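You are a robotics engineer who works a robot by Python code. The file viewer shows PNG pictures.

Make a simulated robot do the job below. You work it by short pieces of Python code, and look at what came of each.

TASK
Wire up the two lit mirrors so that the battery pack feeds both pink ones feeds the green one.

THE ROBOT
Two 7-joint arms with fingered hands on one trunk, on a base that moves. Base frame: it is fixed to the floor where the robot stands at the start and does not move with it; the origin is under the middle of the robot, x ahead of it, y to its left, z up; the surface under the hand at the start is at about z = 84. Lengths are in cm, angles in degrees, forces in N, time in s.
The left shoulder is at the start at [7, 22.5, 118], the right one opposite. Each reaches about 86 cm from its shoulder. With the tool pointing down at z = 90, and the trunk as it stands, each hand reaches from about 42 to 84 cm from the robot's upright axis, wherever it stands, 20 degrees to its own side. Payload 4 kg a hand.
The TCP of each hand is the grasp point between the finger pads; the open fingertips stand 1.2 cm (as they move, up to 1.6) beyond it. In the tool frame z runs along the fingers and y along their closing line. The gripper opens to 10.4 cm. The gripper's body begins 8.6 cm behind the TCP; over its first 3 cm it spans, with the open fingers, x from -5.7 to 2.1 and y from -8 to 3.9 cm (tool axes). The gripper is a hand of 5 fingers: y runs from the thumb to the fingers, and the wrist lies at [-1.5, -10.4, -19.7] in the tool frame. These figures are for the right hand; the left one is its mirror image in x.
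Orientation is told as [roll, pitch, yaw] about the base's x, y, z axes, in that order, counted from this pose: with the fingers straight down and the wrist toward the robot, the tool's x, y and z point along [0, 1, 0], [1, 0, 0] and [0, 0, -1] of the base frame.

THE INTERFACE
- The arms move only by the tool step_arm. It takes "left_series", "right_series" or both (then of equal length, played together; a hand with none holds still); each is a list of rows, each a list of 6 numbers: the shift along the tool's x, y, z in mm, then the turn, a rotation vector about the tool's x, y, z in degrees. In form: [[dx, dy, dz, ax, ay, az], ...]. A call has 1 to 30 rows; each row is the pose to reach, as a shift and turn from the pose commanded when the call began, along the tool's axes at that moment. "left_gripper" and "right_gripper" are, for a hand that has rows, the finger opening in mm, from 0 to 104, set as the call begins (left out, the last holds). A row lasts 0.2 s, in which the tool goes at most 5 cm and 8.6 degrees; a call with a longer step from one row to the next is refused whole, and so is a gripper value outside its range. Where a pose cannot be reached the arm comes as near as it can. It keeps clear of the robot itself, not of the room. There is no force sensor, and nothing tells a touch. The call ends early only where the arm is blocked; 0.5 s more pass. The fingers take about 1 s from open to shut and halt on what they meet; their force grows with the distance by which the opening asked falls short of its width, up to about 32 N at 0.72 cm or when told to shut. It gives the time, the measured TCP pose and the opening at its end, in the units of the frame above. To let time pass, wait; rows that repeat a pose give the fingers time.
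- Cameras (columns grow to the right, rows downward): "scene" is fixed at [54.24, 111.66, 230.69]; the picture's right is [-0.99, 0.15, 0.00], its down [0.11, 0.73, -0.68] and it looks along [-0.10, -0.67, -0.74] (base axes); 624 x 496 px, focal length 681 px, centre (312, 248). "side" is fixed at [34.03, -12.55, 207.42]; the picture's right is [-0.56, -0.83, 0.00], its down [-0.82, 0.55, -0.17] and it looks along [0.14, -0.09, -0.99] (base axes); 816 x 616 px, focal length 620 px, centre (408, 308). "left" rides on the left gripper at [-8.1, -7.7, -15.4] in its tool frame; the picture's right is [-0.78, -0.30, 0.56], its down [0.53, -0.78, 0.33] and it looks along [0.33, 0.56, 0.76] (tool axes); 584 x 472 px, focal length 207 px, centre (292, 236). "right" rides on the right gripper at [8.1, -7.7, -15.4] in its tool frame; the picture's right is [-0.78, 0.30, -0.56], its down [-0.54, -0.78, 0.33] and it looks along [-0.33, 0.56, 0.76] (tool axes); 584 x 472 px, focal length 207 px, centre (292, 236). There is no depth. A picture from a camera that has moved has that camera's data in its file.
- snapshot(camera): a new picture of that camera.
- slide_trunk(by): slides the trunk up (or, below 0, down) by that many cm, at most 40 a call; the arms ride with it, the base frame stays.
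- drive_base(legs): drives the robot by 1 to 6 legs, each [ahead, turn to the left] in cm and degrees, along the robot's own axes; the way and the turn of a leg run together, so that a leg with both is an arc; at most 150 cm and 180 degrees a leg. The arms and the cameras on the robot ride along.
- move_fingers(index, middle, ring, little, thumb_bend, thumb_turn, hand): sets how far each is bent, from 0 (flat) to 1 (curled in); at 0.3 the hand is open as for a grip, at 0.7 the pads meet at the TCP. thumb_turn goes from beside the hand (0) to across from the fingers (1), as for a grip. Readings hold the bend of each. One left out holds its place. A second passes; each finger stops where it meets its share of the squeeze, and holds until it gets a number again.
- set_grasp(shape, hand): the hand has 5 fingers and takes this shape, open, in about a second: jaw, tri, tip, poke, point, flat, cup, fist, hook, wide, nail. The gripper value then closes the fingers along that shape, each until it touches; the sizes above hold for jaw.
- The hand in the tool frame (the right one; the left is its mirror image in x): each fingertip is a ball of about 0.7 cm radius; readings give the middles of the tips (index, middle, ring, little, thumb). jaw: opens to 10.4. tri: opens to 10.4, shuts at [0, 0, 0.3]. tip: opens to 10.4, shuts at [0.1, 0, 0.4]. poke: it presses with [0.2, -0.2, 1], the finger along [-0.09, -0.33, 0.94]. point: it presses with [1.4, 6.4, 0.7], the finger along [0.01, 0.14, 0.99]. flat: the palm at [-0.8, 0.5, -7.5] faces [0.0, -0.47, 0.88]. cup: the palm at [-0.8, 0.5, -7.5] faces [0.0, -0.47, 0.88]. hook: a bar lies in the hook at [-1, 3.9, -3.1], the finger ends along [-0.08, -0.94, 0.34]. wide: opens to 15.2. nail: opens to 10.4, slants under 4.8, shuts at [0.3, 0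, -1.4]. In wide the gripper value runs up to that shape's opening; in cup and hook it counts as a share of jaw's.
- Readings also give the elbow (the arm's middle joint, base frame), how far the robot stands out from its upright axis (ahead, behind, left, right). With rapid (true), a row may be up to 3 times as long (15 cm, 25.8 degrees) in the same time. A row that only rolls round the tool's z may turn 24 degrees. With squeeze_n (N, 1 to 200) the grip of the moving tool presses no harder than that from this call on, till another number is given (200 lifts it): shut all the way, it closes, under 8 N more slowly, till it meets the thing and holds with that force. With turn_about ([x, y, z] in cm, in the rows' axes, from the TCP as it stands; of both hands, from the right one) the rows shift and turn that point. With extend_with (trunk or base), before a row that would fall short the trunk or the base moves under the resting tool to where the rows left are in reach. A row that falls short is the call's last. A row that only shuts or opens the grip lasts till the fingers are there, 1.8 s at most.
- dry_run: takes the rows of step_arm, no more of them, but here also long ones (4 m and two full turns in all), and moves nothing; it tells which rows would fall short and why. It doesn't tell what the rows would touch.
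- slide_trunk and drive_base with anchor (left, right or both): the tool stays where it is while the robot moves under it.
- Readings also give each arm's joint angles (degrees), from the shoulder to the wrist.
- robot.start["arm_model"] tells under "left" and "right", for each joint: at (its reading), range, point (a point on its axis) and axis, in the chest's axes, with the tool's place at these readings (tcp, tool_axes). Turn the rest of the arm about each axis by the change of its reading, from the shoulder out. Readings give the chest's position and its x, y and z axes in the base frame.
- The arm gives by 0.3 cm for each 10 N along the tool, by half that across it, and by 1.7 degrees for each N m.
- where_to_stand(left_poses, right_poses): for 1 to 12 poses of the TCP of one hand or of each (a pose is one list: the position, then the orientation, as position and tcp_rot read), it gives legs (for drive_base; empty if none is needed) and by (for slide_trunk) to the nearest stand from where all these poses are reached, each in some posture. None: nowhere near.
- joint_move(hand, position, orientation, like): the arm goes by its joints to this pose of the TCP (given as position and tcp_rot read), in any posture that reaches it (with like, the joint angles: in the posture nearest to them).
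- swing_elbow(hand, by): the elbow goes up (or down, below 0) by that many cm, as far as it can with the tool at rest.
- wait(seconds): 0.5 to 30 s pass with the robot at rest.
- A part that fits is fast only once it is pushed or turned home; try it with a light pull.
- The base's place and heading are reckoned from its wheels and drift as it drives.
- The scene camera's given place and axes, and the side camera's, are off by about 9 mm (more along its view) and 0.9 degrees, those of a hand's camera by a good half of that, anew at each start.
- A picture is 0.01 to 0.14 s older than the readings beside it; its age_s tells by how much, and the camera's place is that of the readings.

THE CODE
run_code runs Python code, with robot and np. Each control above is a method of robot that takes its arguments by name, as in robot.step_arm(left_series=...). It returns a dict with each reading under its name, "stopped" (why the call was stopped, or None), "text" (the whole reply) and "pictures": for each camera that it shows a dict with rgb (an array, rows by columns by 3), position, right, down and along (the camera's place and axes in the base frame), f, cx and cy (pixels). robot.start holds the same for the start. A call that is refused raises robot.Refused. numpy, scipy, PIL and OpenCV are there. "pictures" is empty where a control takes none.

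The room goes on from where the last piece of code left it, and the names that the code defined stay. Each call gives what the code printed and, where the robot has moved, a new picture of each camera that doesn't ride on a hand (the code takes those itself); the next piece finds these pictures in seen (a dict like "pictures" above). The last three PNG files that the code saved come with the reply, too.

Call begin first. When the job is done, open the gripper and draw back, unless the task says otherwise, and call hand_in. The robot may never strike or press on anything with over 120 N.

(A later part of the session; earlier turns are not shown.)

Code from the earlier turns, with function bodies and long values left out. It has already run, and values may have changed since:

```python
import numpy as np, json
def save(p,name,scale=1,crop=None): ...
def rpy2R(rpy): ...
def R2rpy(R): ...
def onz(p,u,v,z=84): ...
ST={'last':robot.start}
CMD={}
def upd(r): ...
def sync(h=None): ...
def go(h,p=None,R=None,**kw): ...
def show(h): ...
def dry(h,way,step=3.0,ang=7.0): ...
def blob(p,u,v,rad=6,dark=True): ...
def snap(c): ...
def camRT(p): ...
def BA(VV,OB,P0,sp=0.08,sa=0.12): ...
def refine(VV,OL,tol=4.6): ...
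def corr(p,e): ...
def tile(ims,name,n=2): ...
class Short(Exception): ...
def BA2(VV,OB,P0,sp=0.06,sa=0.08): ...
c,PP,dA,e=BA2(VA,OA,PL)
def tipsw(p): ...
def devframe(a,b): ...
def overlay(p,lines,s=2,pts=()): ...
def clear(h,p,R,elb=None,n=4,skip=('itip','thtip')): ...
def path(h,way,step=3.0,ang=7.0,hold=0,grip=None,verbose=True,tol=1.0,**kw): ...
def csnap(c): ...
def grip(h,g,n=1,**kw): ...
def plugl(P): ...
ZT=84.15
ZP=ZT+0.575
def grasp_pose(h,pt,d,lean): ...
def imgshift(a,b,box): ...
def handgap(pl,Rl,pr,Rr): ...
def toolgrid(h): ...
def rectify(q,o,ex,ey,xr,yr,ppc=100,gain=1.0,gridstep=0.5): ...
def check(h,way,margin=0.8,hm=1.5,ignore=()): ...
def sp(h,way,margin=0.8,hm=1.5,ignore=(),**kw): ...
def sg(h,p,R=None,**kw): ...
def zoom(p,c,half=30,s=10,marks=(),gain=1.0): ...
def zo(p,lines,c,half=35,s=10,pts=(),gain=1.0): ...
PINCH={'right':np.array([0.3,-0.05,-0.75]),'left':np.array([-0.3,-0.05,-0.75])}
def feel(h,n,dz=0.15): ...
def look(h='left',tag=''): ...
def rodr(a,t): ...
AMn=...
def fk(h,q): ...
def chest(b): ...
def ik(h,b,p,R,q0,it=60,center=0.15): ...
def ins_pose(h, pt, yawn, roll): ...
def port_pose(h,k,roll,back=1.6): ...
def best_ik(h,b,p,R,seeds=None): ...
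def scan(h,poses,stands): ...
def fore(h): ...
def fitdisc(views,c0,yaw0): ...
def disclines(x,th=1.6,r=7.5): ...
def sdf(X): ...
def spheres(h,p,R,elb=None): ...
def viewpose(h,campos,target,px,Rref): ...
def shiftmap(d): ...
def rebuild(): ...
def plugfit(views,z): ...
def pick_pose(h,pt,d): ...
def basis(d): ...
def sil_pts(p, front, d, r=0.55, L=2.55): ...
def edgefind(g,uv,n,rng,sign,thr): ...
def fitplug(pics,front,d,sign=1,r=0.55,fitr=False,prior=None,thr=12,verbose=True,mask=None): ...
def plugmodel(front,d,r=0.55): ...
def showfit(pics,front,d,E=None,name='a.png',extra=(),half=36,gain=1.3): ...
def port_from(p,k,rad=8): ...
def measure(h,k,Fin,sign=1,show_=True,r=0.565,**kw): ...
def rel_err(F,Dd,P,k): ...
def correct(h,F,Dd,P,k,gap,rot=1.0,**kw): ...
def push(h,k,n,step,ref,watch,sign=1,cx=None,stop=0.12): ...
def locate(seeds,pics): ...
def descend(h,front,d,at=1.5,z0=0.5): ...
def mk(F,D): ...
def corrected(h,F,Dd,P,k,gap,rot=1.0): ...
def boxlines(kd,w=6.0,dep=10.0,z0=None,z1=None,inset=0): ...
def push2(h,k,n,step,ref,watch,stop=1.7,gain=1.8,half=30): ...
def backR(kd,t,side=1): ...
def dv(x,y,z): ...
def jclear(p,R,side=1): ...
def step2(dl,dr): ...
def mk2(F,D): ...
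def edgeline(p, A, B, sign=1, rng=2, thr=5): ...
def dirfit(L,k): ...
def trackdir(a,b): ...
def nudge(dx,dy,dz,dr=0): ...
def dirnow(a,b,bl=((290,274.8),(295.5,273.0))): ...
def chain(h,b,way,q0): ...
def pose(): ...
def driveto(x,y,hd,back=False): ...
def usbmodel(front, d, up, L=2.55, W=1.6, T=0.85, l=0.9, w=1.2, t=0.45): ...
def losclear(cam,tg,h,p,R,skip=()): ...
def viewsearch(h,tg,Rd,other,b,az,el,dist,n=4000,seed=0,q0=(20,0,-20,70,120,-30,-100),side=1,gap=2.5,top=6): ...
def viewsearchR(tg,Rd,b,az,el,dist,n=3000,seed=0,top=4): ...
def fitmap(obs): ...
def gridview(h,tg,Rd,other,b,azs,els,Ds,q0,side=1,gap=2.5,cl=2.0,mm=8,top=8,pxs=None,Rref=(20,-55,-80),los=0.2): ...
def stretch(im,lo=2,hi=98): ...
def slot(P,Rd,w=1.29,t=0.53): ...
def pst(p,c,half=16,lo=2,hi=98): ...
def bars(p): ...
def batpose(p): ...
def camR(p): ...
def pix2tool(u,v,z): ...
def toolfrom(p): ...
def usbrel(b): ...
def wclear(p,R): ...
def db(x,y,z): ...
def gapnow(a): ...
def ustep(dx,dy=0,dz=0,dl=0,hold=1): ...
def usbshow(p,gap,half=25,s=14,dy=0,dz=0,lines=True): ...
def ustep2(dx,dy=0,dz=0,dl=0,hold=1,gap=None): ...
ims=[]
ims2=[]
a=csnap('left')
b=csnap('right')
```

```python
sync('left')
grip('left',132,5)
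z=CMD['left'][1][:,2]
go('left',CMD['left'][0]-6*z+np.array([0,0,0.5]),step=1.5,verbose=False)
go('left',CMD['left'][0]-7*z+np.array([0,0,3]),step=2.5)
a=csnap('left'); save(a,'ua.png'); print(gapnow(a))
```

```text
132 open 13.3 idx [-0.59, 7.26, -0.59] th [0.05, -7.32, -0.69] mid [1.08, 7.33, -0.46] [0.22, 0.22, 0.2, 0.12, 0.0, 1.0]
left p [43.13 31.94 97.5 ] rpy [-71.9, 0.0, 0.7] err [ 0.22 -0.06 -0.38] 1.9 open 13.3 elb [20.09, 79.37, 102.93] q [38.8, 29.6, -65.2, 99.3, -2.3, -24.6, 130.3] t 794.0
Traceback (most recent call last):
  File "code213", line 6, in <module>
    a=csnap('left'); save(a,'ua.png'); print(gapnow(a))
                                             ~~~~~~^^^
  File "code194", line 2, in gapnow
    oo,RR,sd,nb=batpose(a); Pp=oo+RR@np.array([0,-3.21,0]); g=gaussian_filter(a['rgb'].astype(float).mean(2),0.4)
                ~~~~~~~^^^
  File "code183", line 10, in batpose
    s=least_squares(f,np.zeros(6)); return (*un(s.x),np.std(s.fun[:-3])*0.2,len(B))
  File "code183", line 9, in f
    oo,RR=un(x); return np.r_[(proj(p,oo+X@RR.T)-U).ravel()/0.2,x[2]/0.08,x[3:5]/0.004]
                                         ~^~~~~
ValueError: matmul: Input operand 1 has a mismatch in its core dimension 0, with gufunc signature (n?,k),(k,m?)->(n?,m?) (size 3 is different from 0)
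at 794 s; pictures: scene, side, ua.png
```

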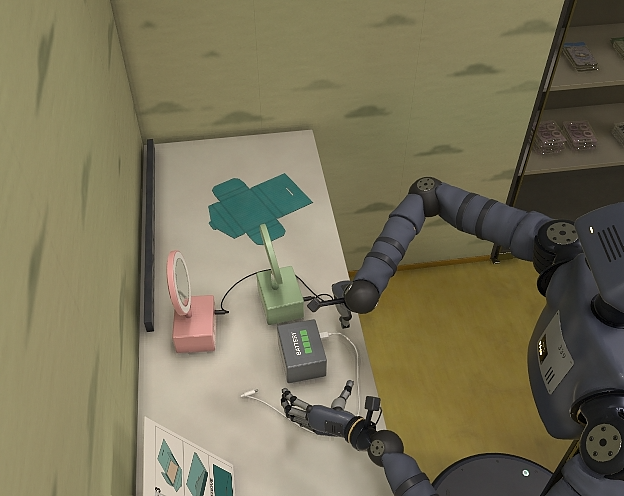

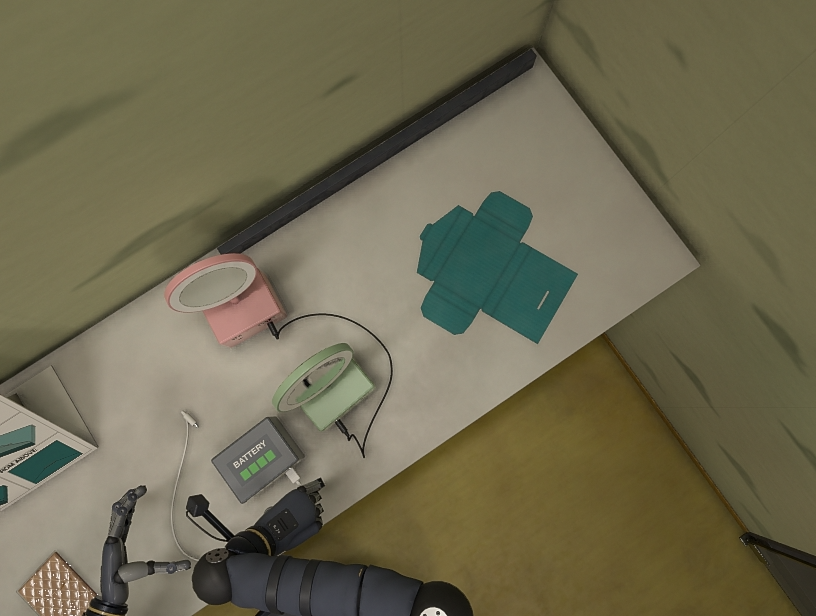

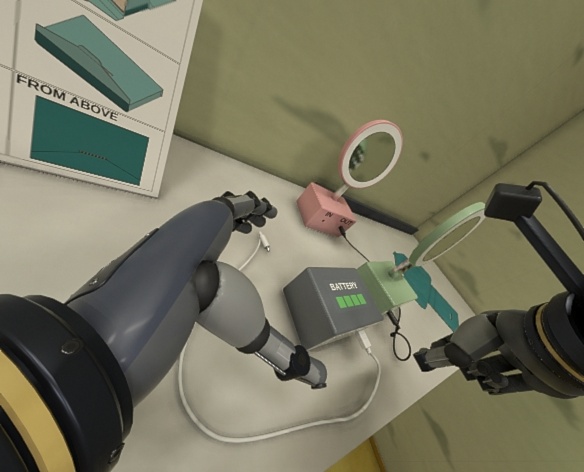

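```python
print(pose(),ST['last']['text'][-420:])
print(AMn['left']['rng'])
s=snap('side'); sc=snap('scene')
tile([zoom(s,(190,420),25,14,gain=1.3),zoom(a,(262,243),25,14,gain=1.3)],'w1.png',2)
pt=np.array([58.5,24,ZT])
for bb in ([6.5,13,0],[6.5,5,0],[6.5,18,0]):
  for cz in (118,126):
    print(bb,cz)
    way=[]
    for ang in (-171,-130,-90,-50):
        d=np.array([np.cos(np.radians(ang)),np.sin(np.radians(ang)),0]); p,R=pick_pose('left',pt,d); way.append((p,R,cz))
    for ro,dz in ((-30,6),(-60,0)):
        p,R=port_pose('left','pIN',ro,back=2); way.append((p+[0,0,dz],R,cz))
    chain('left',bb,way,[30,10,-40,70,0,-30,60])
```

```text
[-12.33  47.37 -10.6 ] ight_joint angles: [79.2, 42.6, -94.4, 103.8, 55.0, -108.7, 137.1]
right_elbow: [11.13, -0.71, 120.29]
left joints allow a turn about the tool's z of: [340.0, -170.0]
trunk travel left (down, up): [-74.9, 19.1]
robot x, y, heading: [-12.33, 47.37, -10.6]
stands out: [65.6, 27.0, 44.7, 50.1]
chest position: [-12.14, 47.91, 125.36]
chest axes: [[0.983, -0.1837, -0.0001], [0.1837, 0.983, -0.0003], [0.0001, 0.0003, 1.0]]
[[ -66.  170.]
 [ -23.  147.]
 [-147.  147.]
 [   2.  144.]
 [-164.  164.]
 [-115.  115.]
 [-172.  172.]]
[6.5, 13, 0] 118
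   [59. 24. 83.] [  0.   0. -81.] 118 err 0.0 m 53 [ 62.  42. -76.  91.  93. -56. -41.] [ 37.  56. 106.] [(1.2, 'table', 'i2'), (2.4, 'sign', 'fore')]
   [59. 24. 83.] [  0.   0. -40.] 118 err 0.0 m 37 [ 56.  45. -73. 107.  51. -54.  23.] [ 34.  58. 105.] [(1.2, 'table', 'i2'), (5.8, 'bbox', 'cam')]
   [59. 24. 83.] [0. 0. 0.] 118 err 0.0 m 32 [ 52.  38. -73. 112.  26. -81.  71.] [ 35.  54. 102.] [(1.2, 'table', 'i2'), (3.7, 'bbox', 'palm1')]
   [58. 24. 83.] [ 0.  0. 40.] 118 err 0.0 m 10 [  63.   27.  -85.  105.   31. -105.  113.] [ 41.  48. 104.] [(1.2, 'table', 'i2'), (2.5, 'bbox', 'palm1')]
   [63.  6. 93.] [-0. 30. 83.] 118 err 0.0 m 19 [ 86.   2. -88.  67.  82. -96. 148.] [ 46.  35. 116.] [(-2.2, 'pdisc', 'cam'), (2.1, 'pbox', 'i2')]
   [63.  6. 87.] [ 0. 60. 83.] 118 err 0.0 m 35 [ 68.  15. -77.  74.  84. -74. 137.] [ 44.  42. 107.] [(0.6, 'table', 'i2'), (1.0, 'pbox', 'i2')]
[6.5, 13, 0] 126
   [59. 24. 83.] [  0.   0. -81.] 126 err 0.0 m 61 [ 56.  38. -79.  83.  93. -49. -50.] [ 36.  54. 111.] [(1.2, 'table', 'i2'), (2.6, 'sign', 'fore')]
   [59. 24. 83.] [  0.   0. -40.] 126 err 0.0 m 45 [ 47.  42. -73.  99.  45. -46.  21.] [ 33.  56. 109.] [(1.2, 'table', 'i2'), (5.8, 'bbox', 'cam')]
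   [59. 24. 83.] [0. 0. 0.] 126 err 0.0 m 40 [ 37.  33. -64. 104.  14. -74.  64.] [ 31.  52. 103.] [(1.2, 'table', 'i2'), (3.7, 'bbox', 'palm1')]
   [58. 24. 83.] [ 0.  0. 40.] 126 err 0.0 m 13 [  31.   17.  -55.   96.   -3. -102.   88.] [31. 43. 99.] [(1.2, 'table', 'i2'), (2.5, 'bbox', 'palm1')]
   [63.  6. 93.] [-0. 30. 83.] 126 err 0.0 m 8 [  59.   -4.  -58.   63.   42. -107.  136.] [ 42.  31. 110.] [(-2.2, 'pdisc', 'cam'), (2.1, 'pbox', 'i2')]
   [63.  6. 87.] [ 0. 60. 83.] 126 err 0.0 m 31 [ 50.   8. -56.  66.  62. -80. 126.] [ 39.  38. 106.] [(0.6, 'table', 'i2'), (1.0, 'pbox', 'i2')]
[6.5, 5, 0] 118
   [59. 24. 83.] [  0.   0. -81.] 118 err 0.0 m 54 [ 59.  51. -72.  90. 100. -59. -53.] [ 33.  52. 107.] [(1.2, 'table', 'i2'), (3.2, 'sign', 'fore')]
   [59. 24. 83.] [  0.   0. -40.] 118 err 0.0 m 37 [ 54.  56. -71. 107.  61. -48.  11.] [ 30.  54. 107.] [(1.2, 'table', 'i2'), (5.8, 'bbox', 'cam')]
   [59. 24. 83.] [0. 0. 0.] 118 err 0.0 m 29 [ 48.  50. -67. 115.  29. -73.  64.] [ 31.  52. 104.] [(1.2, 'table', 'i2'), (3.7, 'bbox', 'palm1')]
   [58. 24. 83.] [ 0.  0. 40.] 118 err 0.0 m 14 [  57.   39.  -77.  110.   28. -101.  105.] [ 36.  47. 104.] [(1.2, 'table', 'i2'), (2.5, 'bbox', 'palm1')]
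   [63.  6. 93.] [-0. 30. 83.] 118 err 0.0 m 20 [ 86.  15. -89.  79.  83. -95. 147.] [ 46.  34. 116.] [(-2.2, 'pdisc', 'cam'), (2.1, 'pbox', 'i2')]
   [63.  6. 87.] [ 0. 60. 83.] 118 err 0.0 m 40 [ 69.  27. -78.  80.  88. -73. 132.] [ 42.  41. 107.] [(0.6, 'table', 'i2'), (1.0, 'pbox', 'i2')]
[6.5, 5, 0] 126
   [59. 24. 83.] [  0.   0. -81.] 126 err 0.0 m 62 [ 53.  46. -74.  82. 100. -53. -61.] [ 33.  50. 112.] [(1.2, 'table', 'i2'), (3.3, 'sign', 'fore')]
   [59. 24. 83.] [  0.   0. -40.] 126 err 0.0 m 45 [ 45.  52. -71.  99.  56. -40.   9.] [ 30.  52. 111.] [(1.2, 'table', 'i2'), (5.8, 'bbox', 'cam')]
   [59. 24. 83.] [0. 0. 0.] 126 err 0.0 m 38 [ 34.  45. -60. 106.  19. -66.  60.] [ 28.  49. 106.] [(1.2, 'table', 'i2'), (3.7, 'bbox', 'palm1')]
   [58. 24. 83.] [ 0.  0. 40.] 126 err 0.0 m 19 [ 31.  30. -55. 102.   5. -96.  89.] [ 30.  43. 101.] [(1.2, 'table', 'i2'), (2.5, 'bbox', 'palm1')]
   [63.  6. 93.] [-0. 30. 83.] 126 err 0.0 m 10 [  61.   10.  -64.   75.   52. -105.  137.] [ 43.  32. 111.] [(-2.2, 'pdisc', 'cam'), (2.1, 'pbox', 'i2')]
   [63.  6. 87.] [ 0. 60. 83.] 126 err 0.0 m 37 [ 51.  20. -59.  73.  70. -78. 123.] [ 39.  37. 107.] [(0.6, 'table', 'i2'), (1.0, 'pbox', 'i2')]
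[6.5, 18, 0] 118
   [59. 24. 83.] [  0.   0. -81.] 118 err 0.0 m 54 [ 63.  36. -78.  90.  89. -55. -35.] [ 39.  58. 106.] [(1.2, 'table', 'i2'), (1.9, 'sign', 'fore')]
   [59. 24. 83.] [  0.   0. -40.] 118 err 0.0 m 38 [ 57.  38. -75. 106.  47. -58.  29.] [ 37.  59. 103.] [(1.2, 'table', 'i2'), (5.8, 'bbox', 'cam')]
   [59. 24. 83.] [0. 0. 0.] 118 err 0.0 m 30 [ 55.  30. -76. 109.  24. -85.  74.] [ 38.  55. 101.] [(1.2, 'table', 'i2'), (3.7, 'bbox', 'palm1')]
   [58. 24. 83.] [ 0.  0. 40.] 118 err 0.0 m 9 [  66.   18.  -88.   99.   34. -106.  117.] [ 43.  49. 105.] [(1.2, 'table', 'i2'), (2.5, 'bbox', 'palm1')]
   [63.  6. 93.] [-0. 30. 83.] 118 err 0.0 m 16 [ 85.  -7. -87.  56.  80. -96. 147.] [ 46.  34. 115.] [(-2.2, 'pdisc', 'cam'), (2.1, 'pbox', 'i2')]
   [63.  6. 87.] [ 0. 60. 83.] 118 err 0.0 m 30 [ 68.   7. -76.  68.  81. -74. 138.] [ 44.  43. 106.] [(0.6, 'table', 'i2'), (1.0, 'pbox', 'i2')]
[6.5, 18, 0] 126
   [59. 24. 83.] [  0.   0. -81.] 126 err 0.0 m 55 [ 58.  32. -81.  82.  89. -47. -43.] [ 38.  57. 111.] [(1.2, 'table', 'i2'), (2.2, 'sign', 'fore')]
   [59. 24. 83.] [  0.   0. -40.] 126 err 0.0 m 47 [ 47.  35. -74.  97.  40. -50.  26.] [ 35.  58. 107.] [(1.2, 'table', 'i2'), (5.8, 'bbox', 'cam')]
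   [59. 24. 83.] [0. 0. 0.] 126 err 0.0 m 37 [ 38.  25. -67. 100.  11. -78.  66.] [ 33.  53. 102.] [(1.2, 'table', 'i2'), (3.7, 'bbox', 'palm1')]
   [58. 24. 83.] [ 0.  0. 40.] 126 err 0.0 m 12 [  32.    9.  -56.   91.   -6. -103.   89.] [32. 44. 99.] [(1.2, 'table', 'i2'), (2.5, 'bbox', 'palm1')]
   [63.  6. 93.] [-0. 30. 83.] 126 err 0.0 m 10 [  63.  -13.  -61.   52.   42. -103.  137.] [ 42.  32. 112.] [(-2.2, 'pdisc', 'cam'), (2.1, 'pbox', 'i2')]
   [63.  6. 87.] [ 0. 60. 83.] 126 err 0.0 m 24 [ 53.   1. -59.  59.  61. -77. 128.] [ 40.  39. 107.] [(0.6, 'table', 'i2'), (1.0, 'pbox', 'i2')]
at 794 s; pictures: w1.png
```

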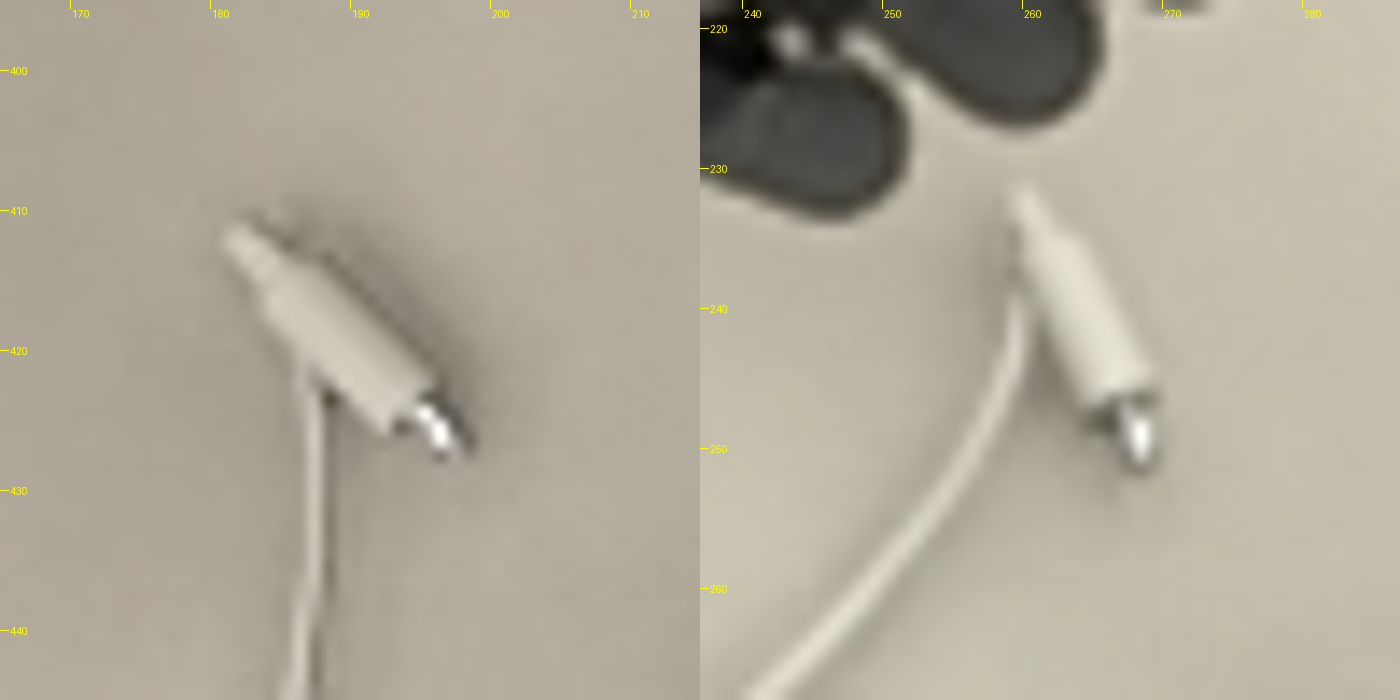

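```python
wl=[(np.array([40,38,108.]),[-55,-10,0]),(np.array([36,52,120.]),[-15,-45,-10])]
wr=[(np.array([29,13,104.]),[0,-10,-70]),(np.array([27,18,119.]),[10,-45,-15])]
print(check('left',wl),check('right',wr))
dry('left',wl); dry('right',wr)
```

```text
((11.7, 'table', 'l'), (np.float64(14.2), 'itip', 'cam'), np.True_) ((8.7, 'bbox', 'i2'), (np.float64(14.5), 'cam', 'cam'), np.True_)
left hand would fall short: row 11, 12, 13 (row 11: joint 4 at its end (1 is at the shoulder); short by 0.3 cm and 1.0 degrees; the last pose is in reach with the trunk moved by -15.0 cm; with extend_with the robot looks for a place from which the rows are in reach)
left fingertips at the last pose, as now bent (base frame): [[41.7, 50.8, 125.2], [42.5, 52.3, 124.8], [42.9, 54.0, 124.8], [42.0, 56.3, 125.6], [31.5, 53.3, 115.1]]
right hand would fall short: row 9, 10, 11, 12, 13, 14 (row 9: joint 4 at its end (1 is at the shoulder); short by 1.6 cm and 7.0 degrees; the last pose is in reach with the trunk moved by -20.0 cm; with extend_with the robot looks for a place from which the rows are in reach)
right fingertips at the last pose, as now bent (base frame): [[27.7, 17.8, 121.5], [23.3, 17.3, 121.9], [22.4, 15.7, 122.0], [21.6, 14.7, 122.2], [24.6, 18.6, 118.5]]
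at 794 s; pictures: scene, side
```

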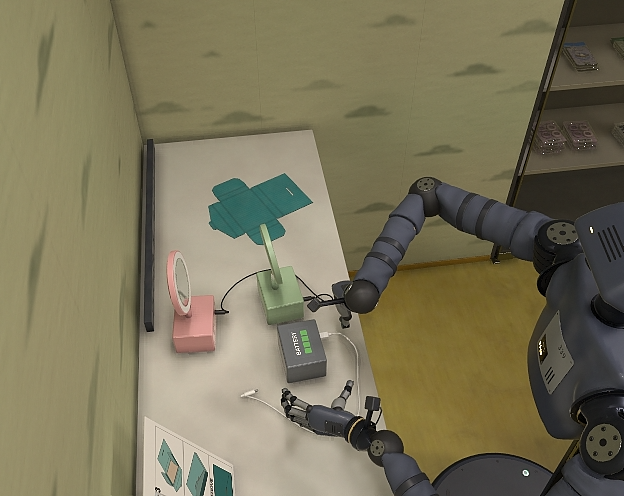

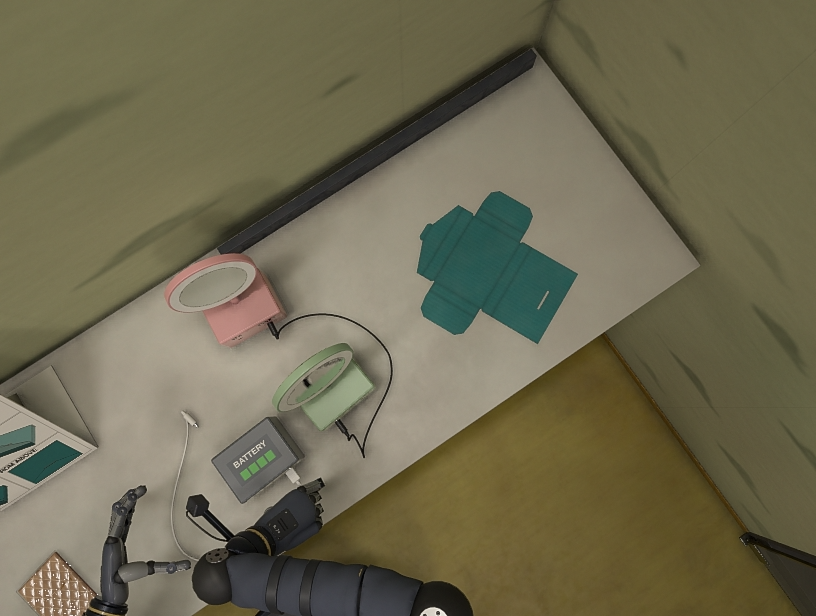

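```python
wl=[(np.array([41,38,104.]),[-55,-10,0]),(np.array([38,56,106.]),[-10,-20,-10])]
wr=[(np.array([31,13,101.]),[0,-5,-70]),(np.array([31,16,105.]),[5,-20,-15])]
print(check('left',wl),check('right',wr))
r1=dry('left',wl); r2=dry('right',wr)
```

```text
((11.7, 'table', 'l'), (np.float64(15.0), 'thtip', 'cam'), np.True_) ((8.5, 'bbox', 'i2'), (np.float64(13.8), 'cam', 'cam'), np.True_)
every row is in reach
left fingertips at the last pose, as now bent (base frame): [[45.2, 54.3, 108.5], [45.8, 55.8, 108.2], [46.2, 57.5, 108.3], [45.6, 59.6, 109.7], [31.8, 57.4, 103.9]]
every row is in reach
right fingertips at the last pose, as now bent (base frame): [[32.6, 15.7, 107.0], [28.8, 15.2, 109.2], [27.9, 13.8, 109.7], [27.3, 12.8, 110.2], [28.6, 16.7, 105.6]]
at 794 s; pictures: scene, side
```

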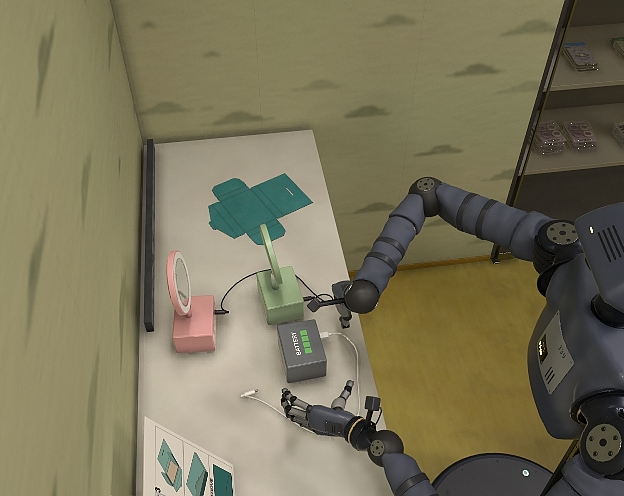

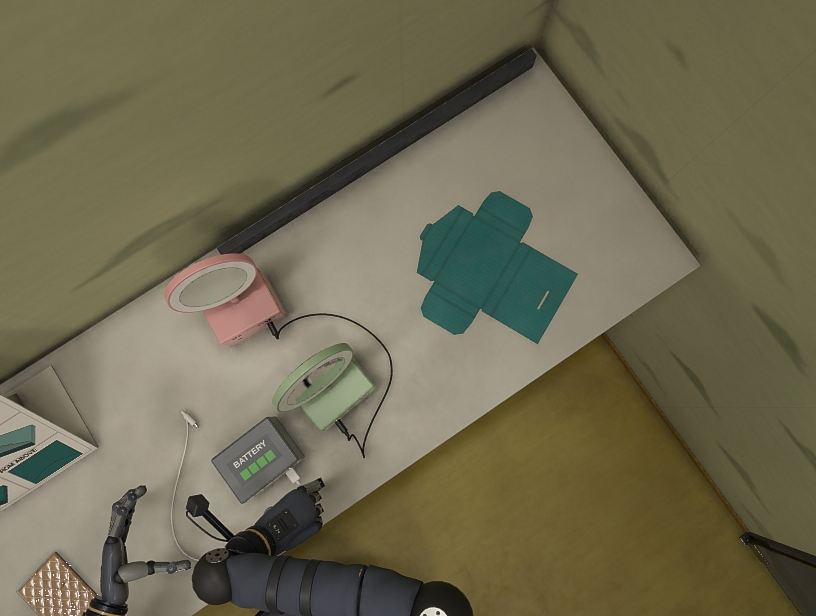

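```python
sp('left',wl); sp('right',wr)
upd(robot.set_grasp(shape='nail',hand='left')); grip('left',24,4,squeeze_n=20)
upd(robot.slide_trunk(by=15)); sync(); show('left'); show('right')
driveto(5.5,10,0); show('left'); show('right')
```

```text
left p [ 38.83  56.05 105.74] rpy [-10.7, -18.4, -10.9] err [ 0.83  0.05 -0.26] 2.1 open 13.29 elb [18.97, 94.67, 121.55] q [72.9, 65.4, -83.3, 139.0, 25.3, -67.2, 86.6] t 796.5
right p [ 31.01  16.   105.02] rpy [5.0, -19.8, -14.9] err [0.01 0.   0.02] 0.2 open 2.91 elb [-2.9, -7.9, 125.86] q [98.8, 71.1, -111.9, 140.6, 22.6, -67.1, 93.7] t 800.1
24 open 2.41 idx [-0.34, 1.96, -1.43] th [-0.26, -1.96, -1.53] mid [0.86, -0.41, -4.69] [0.72, 0.93, 0.95, 0.96, 0.5, 1.0]
left p [ 38.91  55.95 120.59] rpy [-10.8, -18.4, -10.9] err [0. 0. 0.] 0.0 open 2.41 elb [18.92, 94.82, 136.23] q [76.7, 65.5, -84.9, 139.2, 27.7, -67.5, 86.8] t 806.2
right p [ 31.21  16.   119.81] rpy [5.0, -19.8, -14.9] err [0. 0. 0.] 0.0 open 2.91 elb [-2.93, -7.83, 140.74] q [100.2, 70.9, -112.9, 140.6, 23.1, -67.0, 93.8] t 806.2
[[0, np.float64(-53.89322516559457)], [np.float64(41.405625221701456), 0], [0, np.float64(64.49322516559457)]]
None [ 5.81 11.36 -1.3 ]
left p [ 55.    27.8  120.84] rpy [-10.6, -18.4, -1.7] err [0. 0. 0.] 0.0 open 2.41 elb [28.99, 62.94, 135.83] q [76.6, 65.7, -84.6, 139.5, 27.9, -67.7, 86.5] t 814.5
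right p [ 53.83 -12.87 119.97] rpy [4.7, -19.7, -5.6] err [0. 0. 0.] 0.0 open 2.91 elb [24.53, -41.76, 140.94] q [99.9, 70.8, -112.5, 140.5, 23.4, -67.1, 93.6] t 814.5
at 815 s; pictures: scene, side
```

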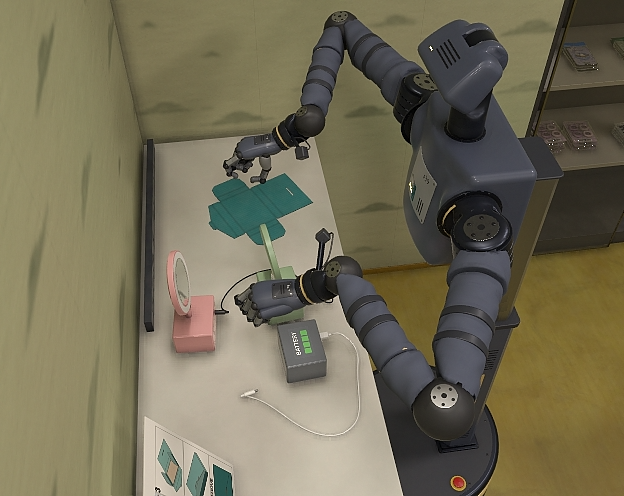

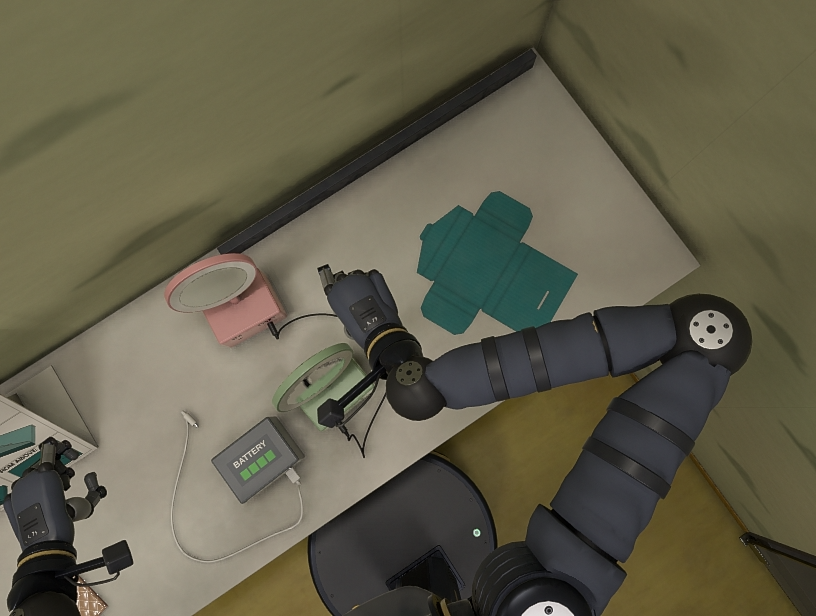

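```python
go('right',np.array([57,-27,119.]),[5,-20,0]); go('left',np.array([57,26,119.]),[-5,-15,-5])
upd(robot.slide_trunk(by=-17)); sync(); show('left'); show('right')
a=csnap('left'); b=csnap('right')
L=boxlines('p',6.3)+boxlines('g',6.3)+boxlines('b',6.3)
overlay(a,L,2,pts=list(PP.values())).save('oa.png'); overlay(b,L,2,pts=list(PP.values())).save('ob.png')
```

```text
right p [ 56.95 -26.92 118.82] rpy [5.1, -20.0, -0.3] err [-0.05  0.08 -0.18] 0.3 open 2.91 elb [13.11, -44.24, 139.05] q [99.2, 90.7, -110.7, 122.3, 41.2, -33.4, 58.0] t 816.1
left p [ 56.95  26.03 118.8 ] rpy [-4.9, -14.9, -4.9] err [-0.05  0.03 -0.2 ] 0.2 open 2.41 elb [33.15, 59.98, 135.39] q [77.7, 57.5, -86.0, 133.1, 31.0, -71.7, 81.4] t 817.0
left p [ 57.03  26.02 101.88] rpy [-5.0, -15.0, -4.9] err [0. 0. 0.] 0.0 open 2.41 elb [32.98, 60.32, 118.69] q [77.7, 57.6, -86.5, 133.0, 30.5, -71.3, 81.7] t 819.5
right p [ 56.98 -26.93 101.86] rpy [5.1, -20.0, -0.3] err [0. 0. 0.] 0.0 open 2.91 elb [13.06, -43.98, 122.22] q [99.8, 90.6, -111.8, 122.3, 40.3, -33.2, 58.8] t 819.5
at 820 s; pictures: scene, side, oa.png, ob.png
```

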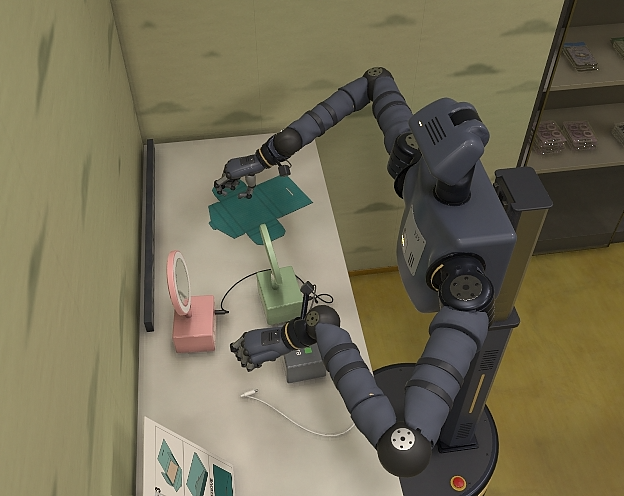

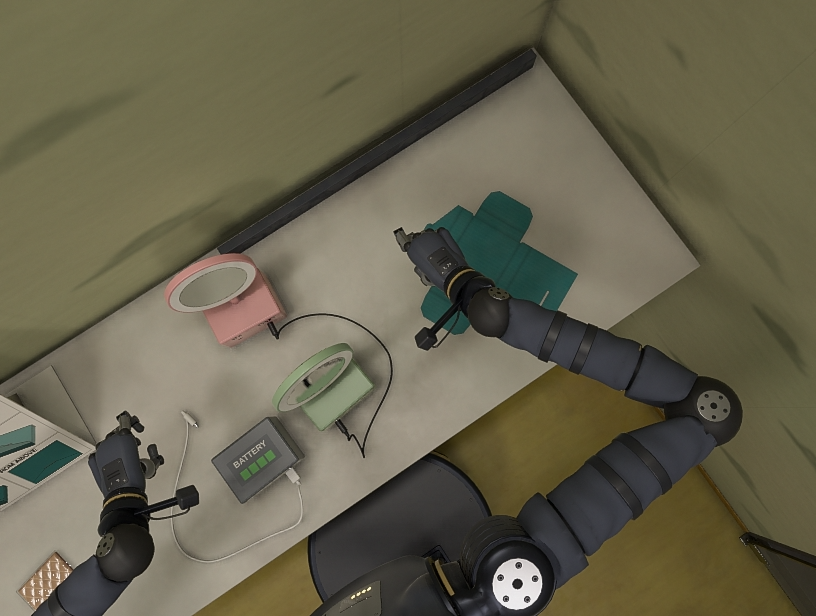

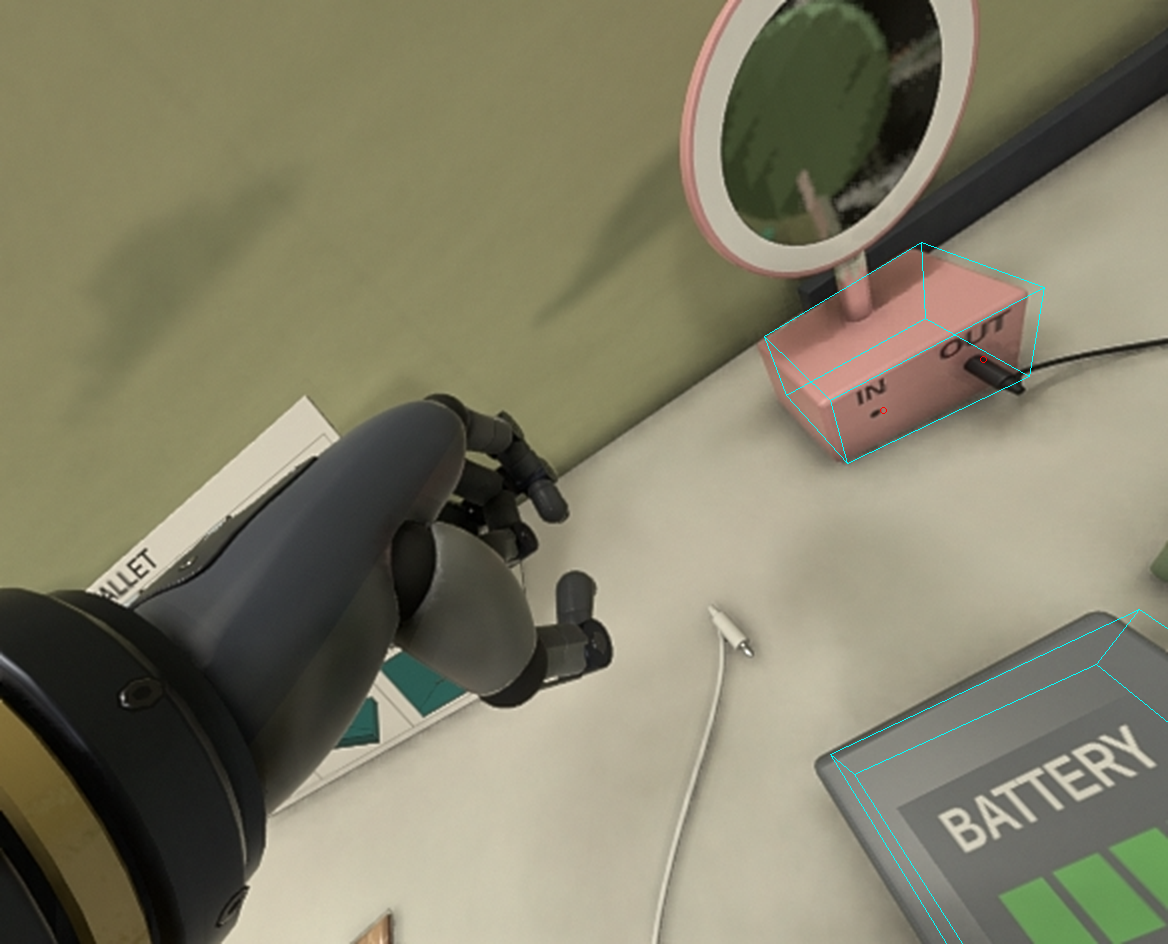

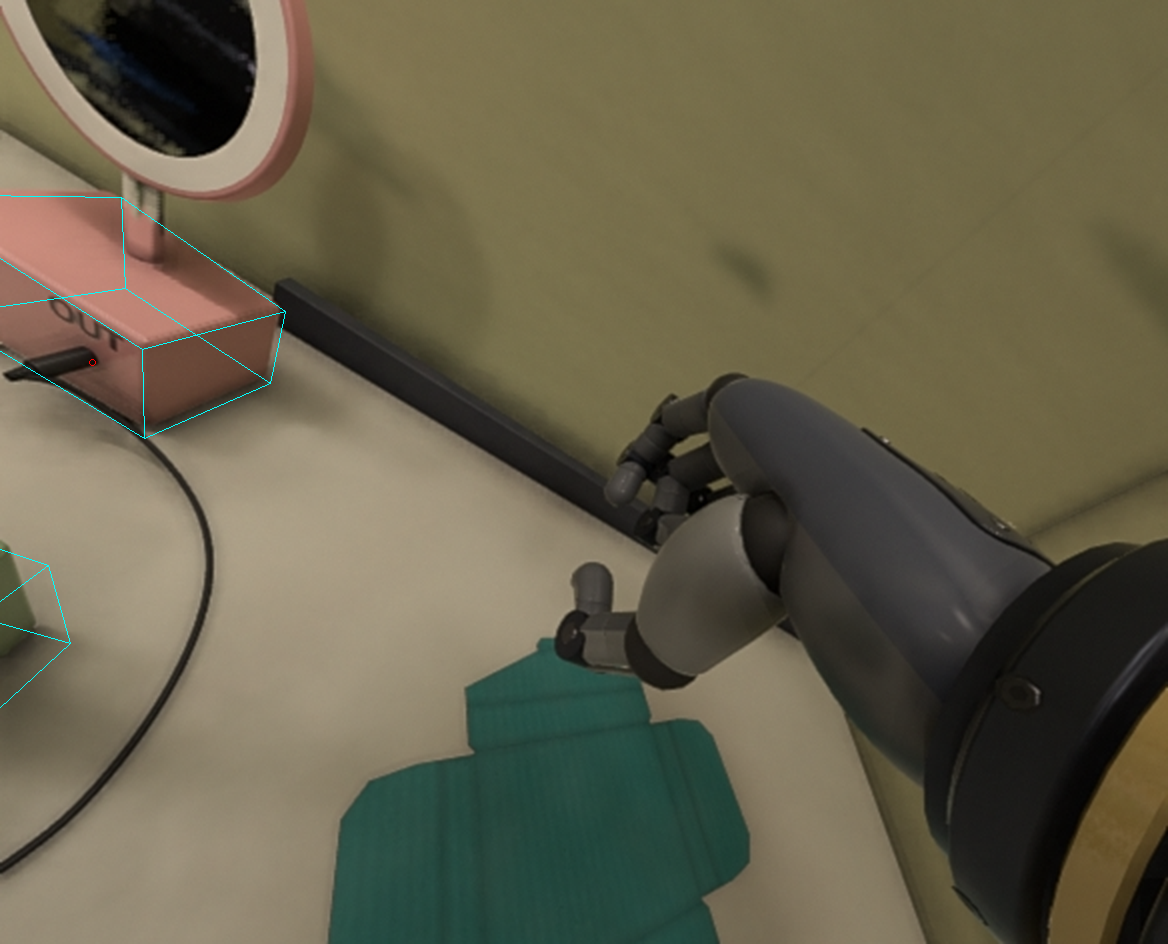

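```python
u=blob(a,437.5,205.7,rad=5)+0.5; X=onz(a,*u,88.08); print(u,X,X-PP['pIN'])
shiftmap(np.r_[(X-PP['pIN'])[:2],0])
a_hi=a
f1=[(375,327),(370.5,321.5),(355.5,303.5)]
Fw,Dw=plugfit([(a,f1)],ZP)
p,R=pick_pose('left',np.r_[(Fw-0.8*Dw)[:2],ZT],Dw); print(p,R2rpy(R))
way=[(np.array([57.5,24,97.]),[0,-5,-45]),(p+[0,0,5],R)]
print(check('left',way)); dry('left',way)
zoom(a,(365,315),25,16,gain=1.0).save('w2.png')
```

```text
[437.77 206.83] [65.27  7.08 88.08] [ 0.1   0.48 -0.  ]
[56.29 23.67 57.19 23.85 60.51 24.51]
front [56.03 23.62 84.73] dir -168.74312871667033 len [0.92 3.39]
[57.12 23.79 83.4 ] [  0.     0.   -78.74]
((4.6, 'sign', 'wrist'), (np.float64(35.4), 'cam', 'cam'), np.True_)
every row is in reach
left fingertips at the last pose, as now bent (base frame): [[57.1, 21.9, 89.8], [57.8, 24.4, 93.1], [59.4, 25.0, 93.9], [60.4, 25.3, 94.6], [56.5, 25.8, 89.9]]
at 820 s; pictures: scene, side, w2.png
```

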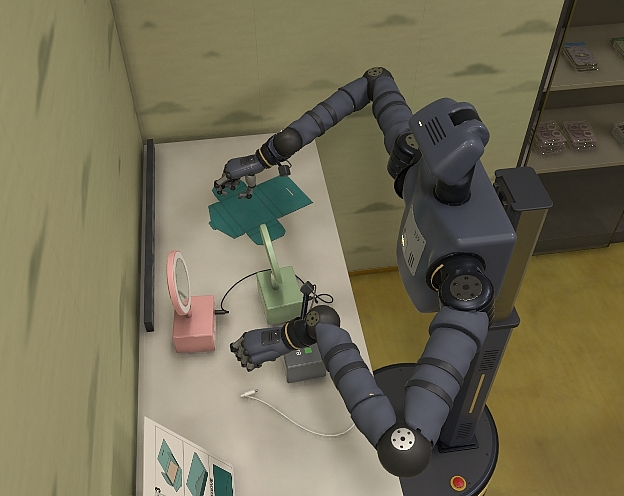

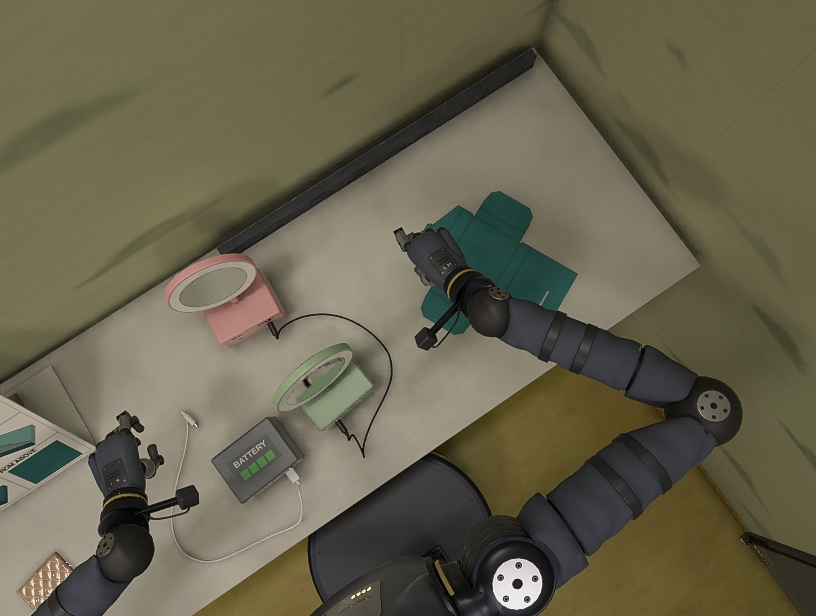

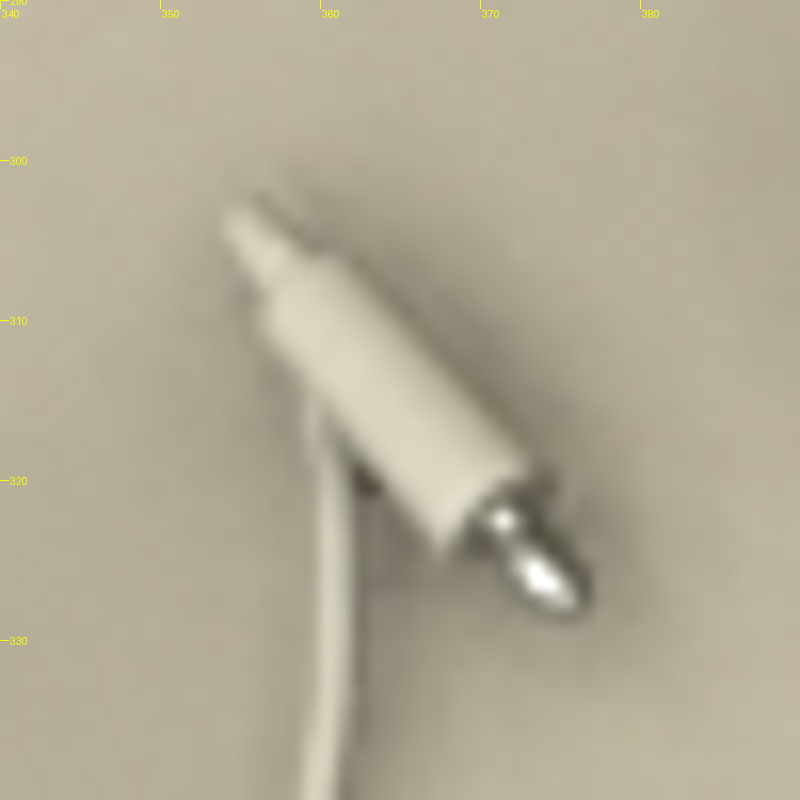

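```python
Fw=np.array([57.19,23.85,ZP])
p,R=pick_pose('left',np.r_[(Fw-0.8*Dw)[:2],ZT],Dw)
sp('left',[(np.array([57.5,24,97.]),[0,-5,-45]),(p+[0,0,4],R)],hold=1)
a=csnap('left'); print(fore('left'))
zo(a,plugmodel(Fw,Dw),Fw-1.5*Dw,40,12).save('w3.png'); save(a,'ua.png')
```

```text
left p [58.25 23.97 87.42] rpy [0.0, -0.1, -79.1] err [-0.03 -0.05  0.02] 0.4 open 2.41 elb [36.9, 56.19, 116.0] q [74.5, 46.7, -95.5, 93.1, 103.4, -43.4, -43.0] t 822.1
[(3.0, 'sign'), (17.8, 'bbox')]
at 822 s; pictures: scene, side, w3.png, ua.png
```

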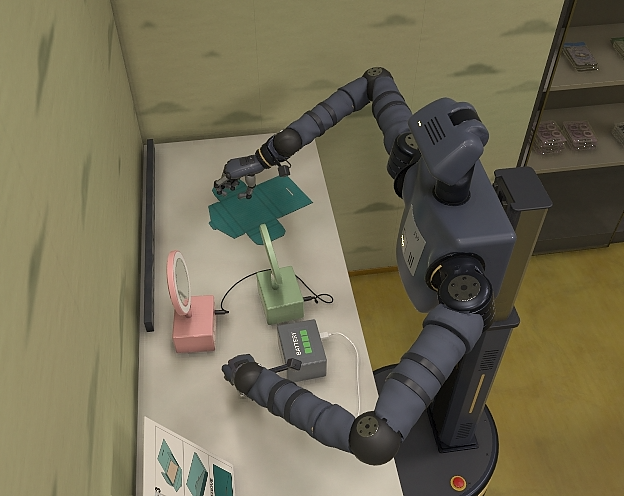

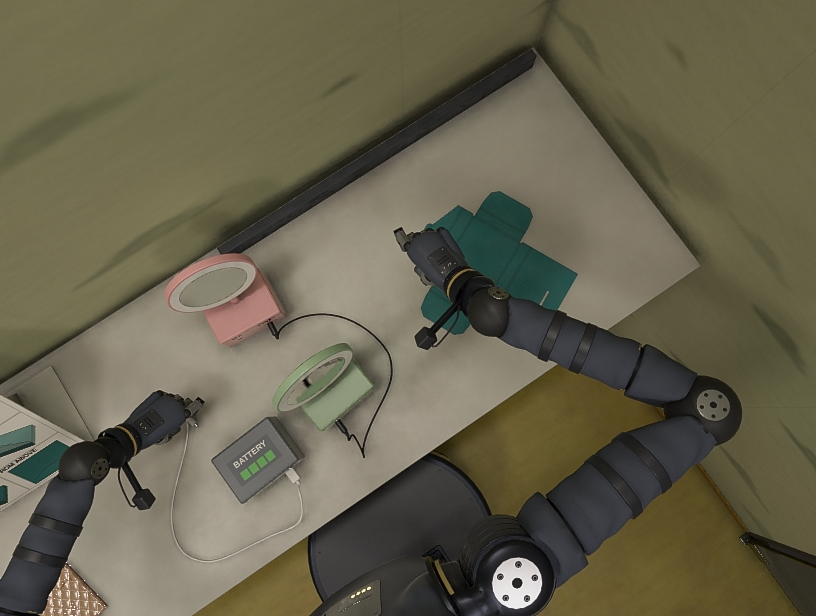

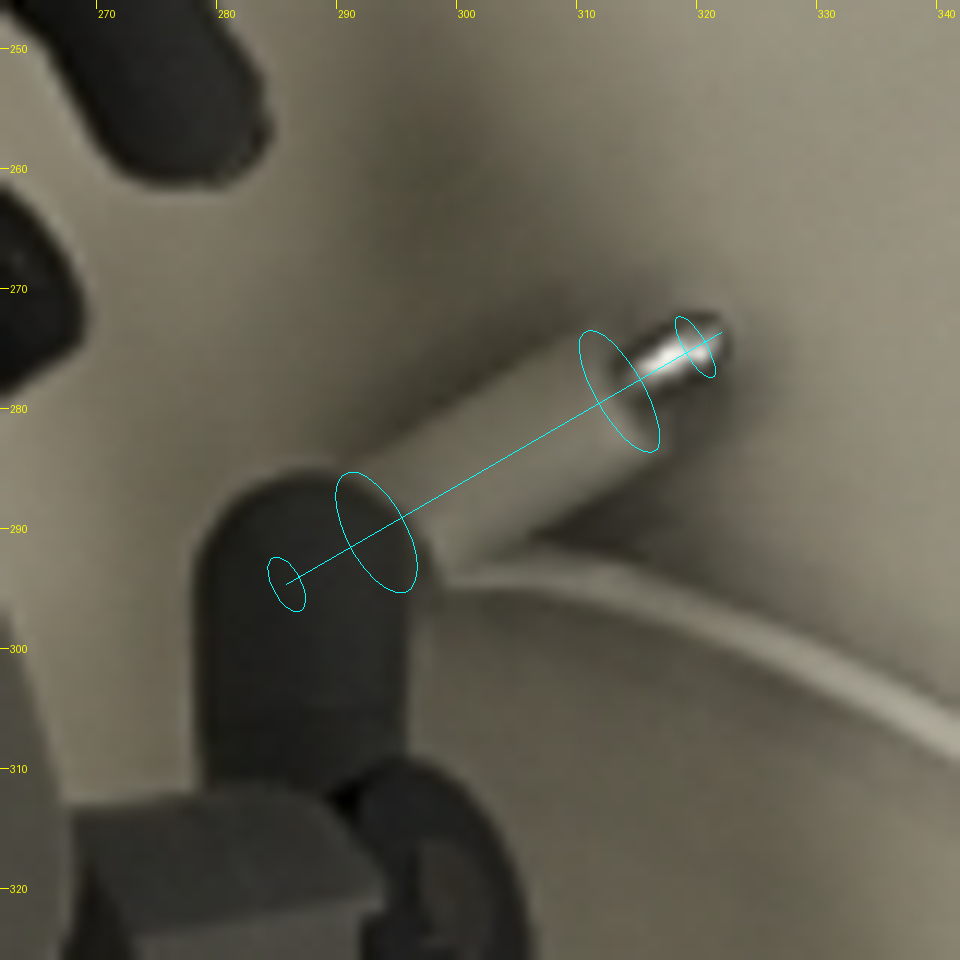

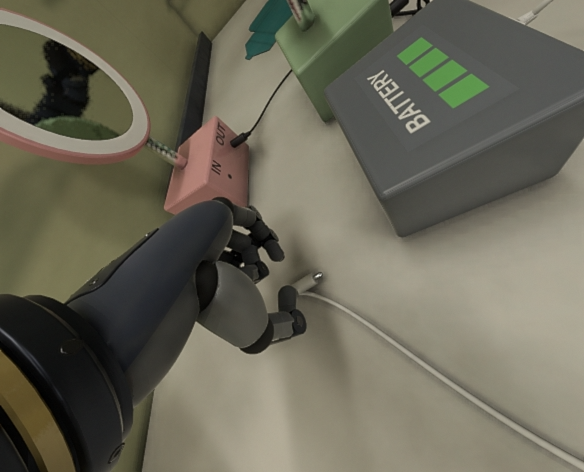

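```python
sW=np.cross([0,0,1],-Dw)
for uv in [(300,294),(306,293.7),(313,294.5),(322,298),(332,303),(341,307.5)]:
    X=onz(a,*uv,ZT+0.17); print(uv,'behind',round((Fw-X)@Dw,2),'lat',round((X-Fw)@sW,2))
for uv in [(360,317),(360.8,322),(361,330),(360,339)]:
    X=onz(a_hi,*uv,ZT+0.17); print(uv,'behind',round((Fw-X)@Dw,2),'lat',round((X-Fw)@sW,2))
tile([rectify(a,Fw*[1,1,0]+[0,0,ZT+0.2],Dw,sW,(-5,4),(-3,5),70,gain=1.5),rectify(a_hi,Fw*[1,1,0]+[0,0,ZT+0.2],Dw,sW,(-5,4),(-3,5),70)],'w4.png',2)
```

```text
(300, 294) behind 2.18 lat 0.53
(306, 293.7) behind 1.54 lat 0.8
(313, 294.5) behind 0.85 lat 1.21
(322, 298) behind 0.11 lat 1.92
(332, 303) behind -0.61 lat 2.74
(341, 307.5) behind -1.22 lat 3.42
(360, 317) behind 1.58 lat 0.78
(360.8, 322) behind 0.97 lat 1.15
(361, 330) behind 0.11 lat 1.83
(360, 339) behind -0.72 lat 2.7
at 822 s; pictures: w4.png
```

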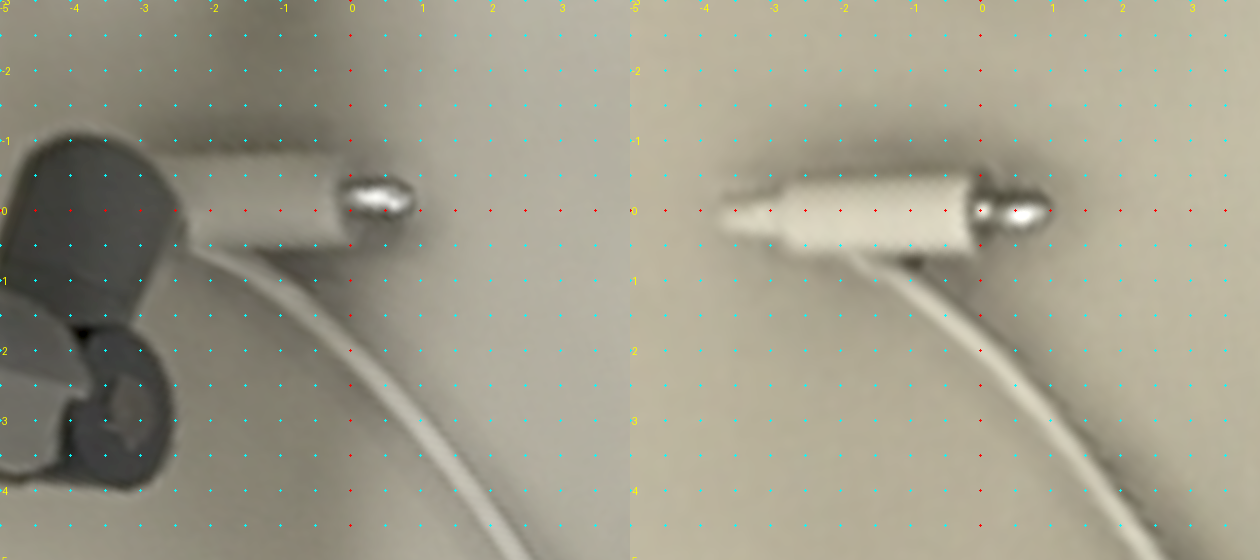

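```python
def wp(al,lat,z): return np.r_[(Fw+al*Dw+lat*sW)[:2],z]
Rs=rpy2R([0,0,-15]); off=Rs@PINCH['left']*[1,1,0]
w0=wp(2.6,2.3,83.5)-off; w1=wp(-4.5,6.5,83.5)-off
print(w0,w1)
grip('left',0,3,squeeze_n=8)
way=[(w0+[0,0,5],Rs),(w0+[0,0,1.2],Rs)]
print(check('left',way+[(w0,Rs),(w1,Rs)],ignore=('table',)))
sp('left',way,ignore=('table',),hold=1)
a=csnap('left'); zo(a,plugmodel(Fw,Dw),wp(1,1.5,ZT),50,9,pts=[wp(2.6,2.3,ZT)],gain=1.4).save('w5.png')
```

```text
[54.32 25.88 83.5 ] [60.46 31.38 83.5 ]
0 open 0.0 idx [-0.4, 0.3, -1.4] th [-0.35, -0.68, -1.57] mid [0.74, -0.39, -5.08] [0.77, 0.95, 0.97, 0.98, 0.5, 1.0]
((2.7, 'bbox', 'th1'), (np.float64(36.0), 'cam', 'cam'), np.True_)
left p [54.18 25.96 84.69] rpy [-0.1, -0.3, -15.5] err [-0.14  0.08 -0.01] 0.6 open 0.0 elb [33.61, 58.13, 112.8] q [64.0, 51.7, -95.1, 118.7, 26.9, -59.2, 71.3] t 827.1
at 827 s; pictures: scene, side, w5.png
```

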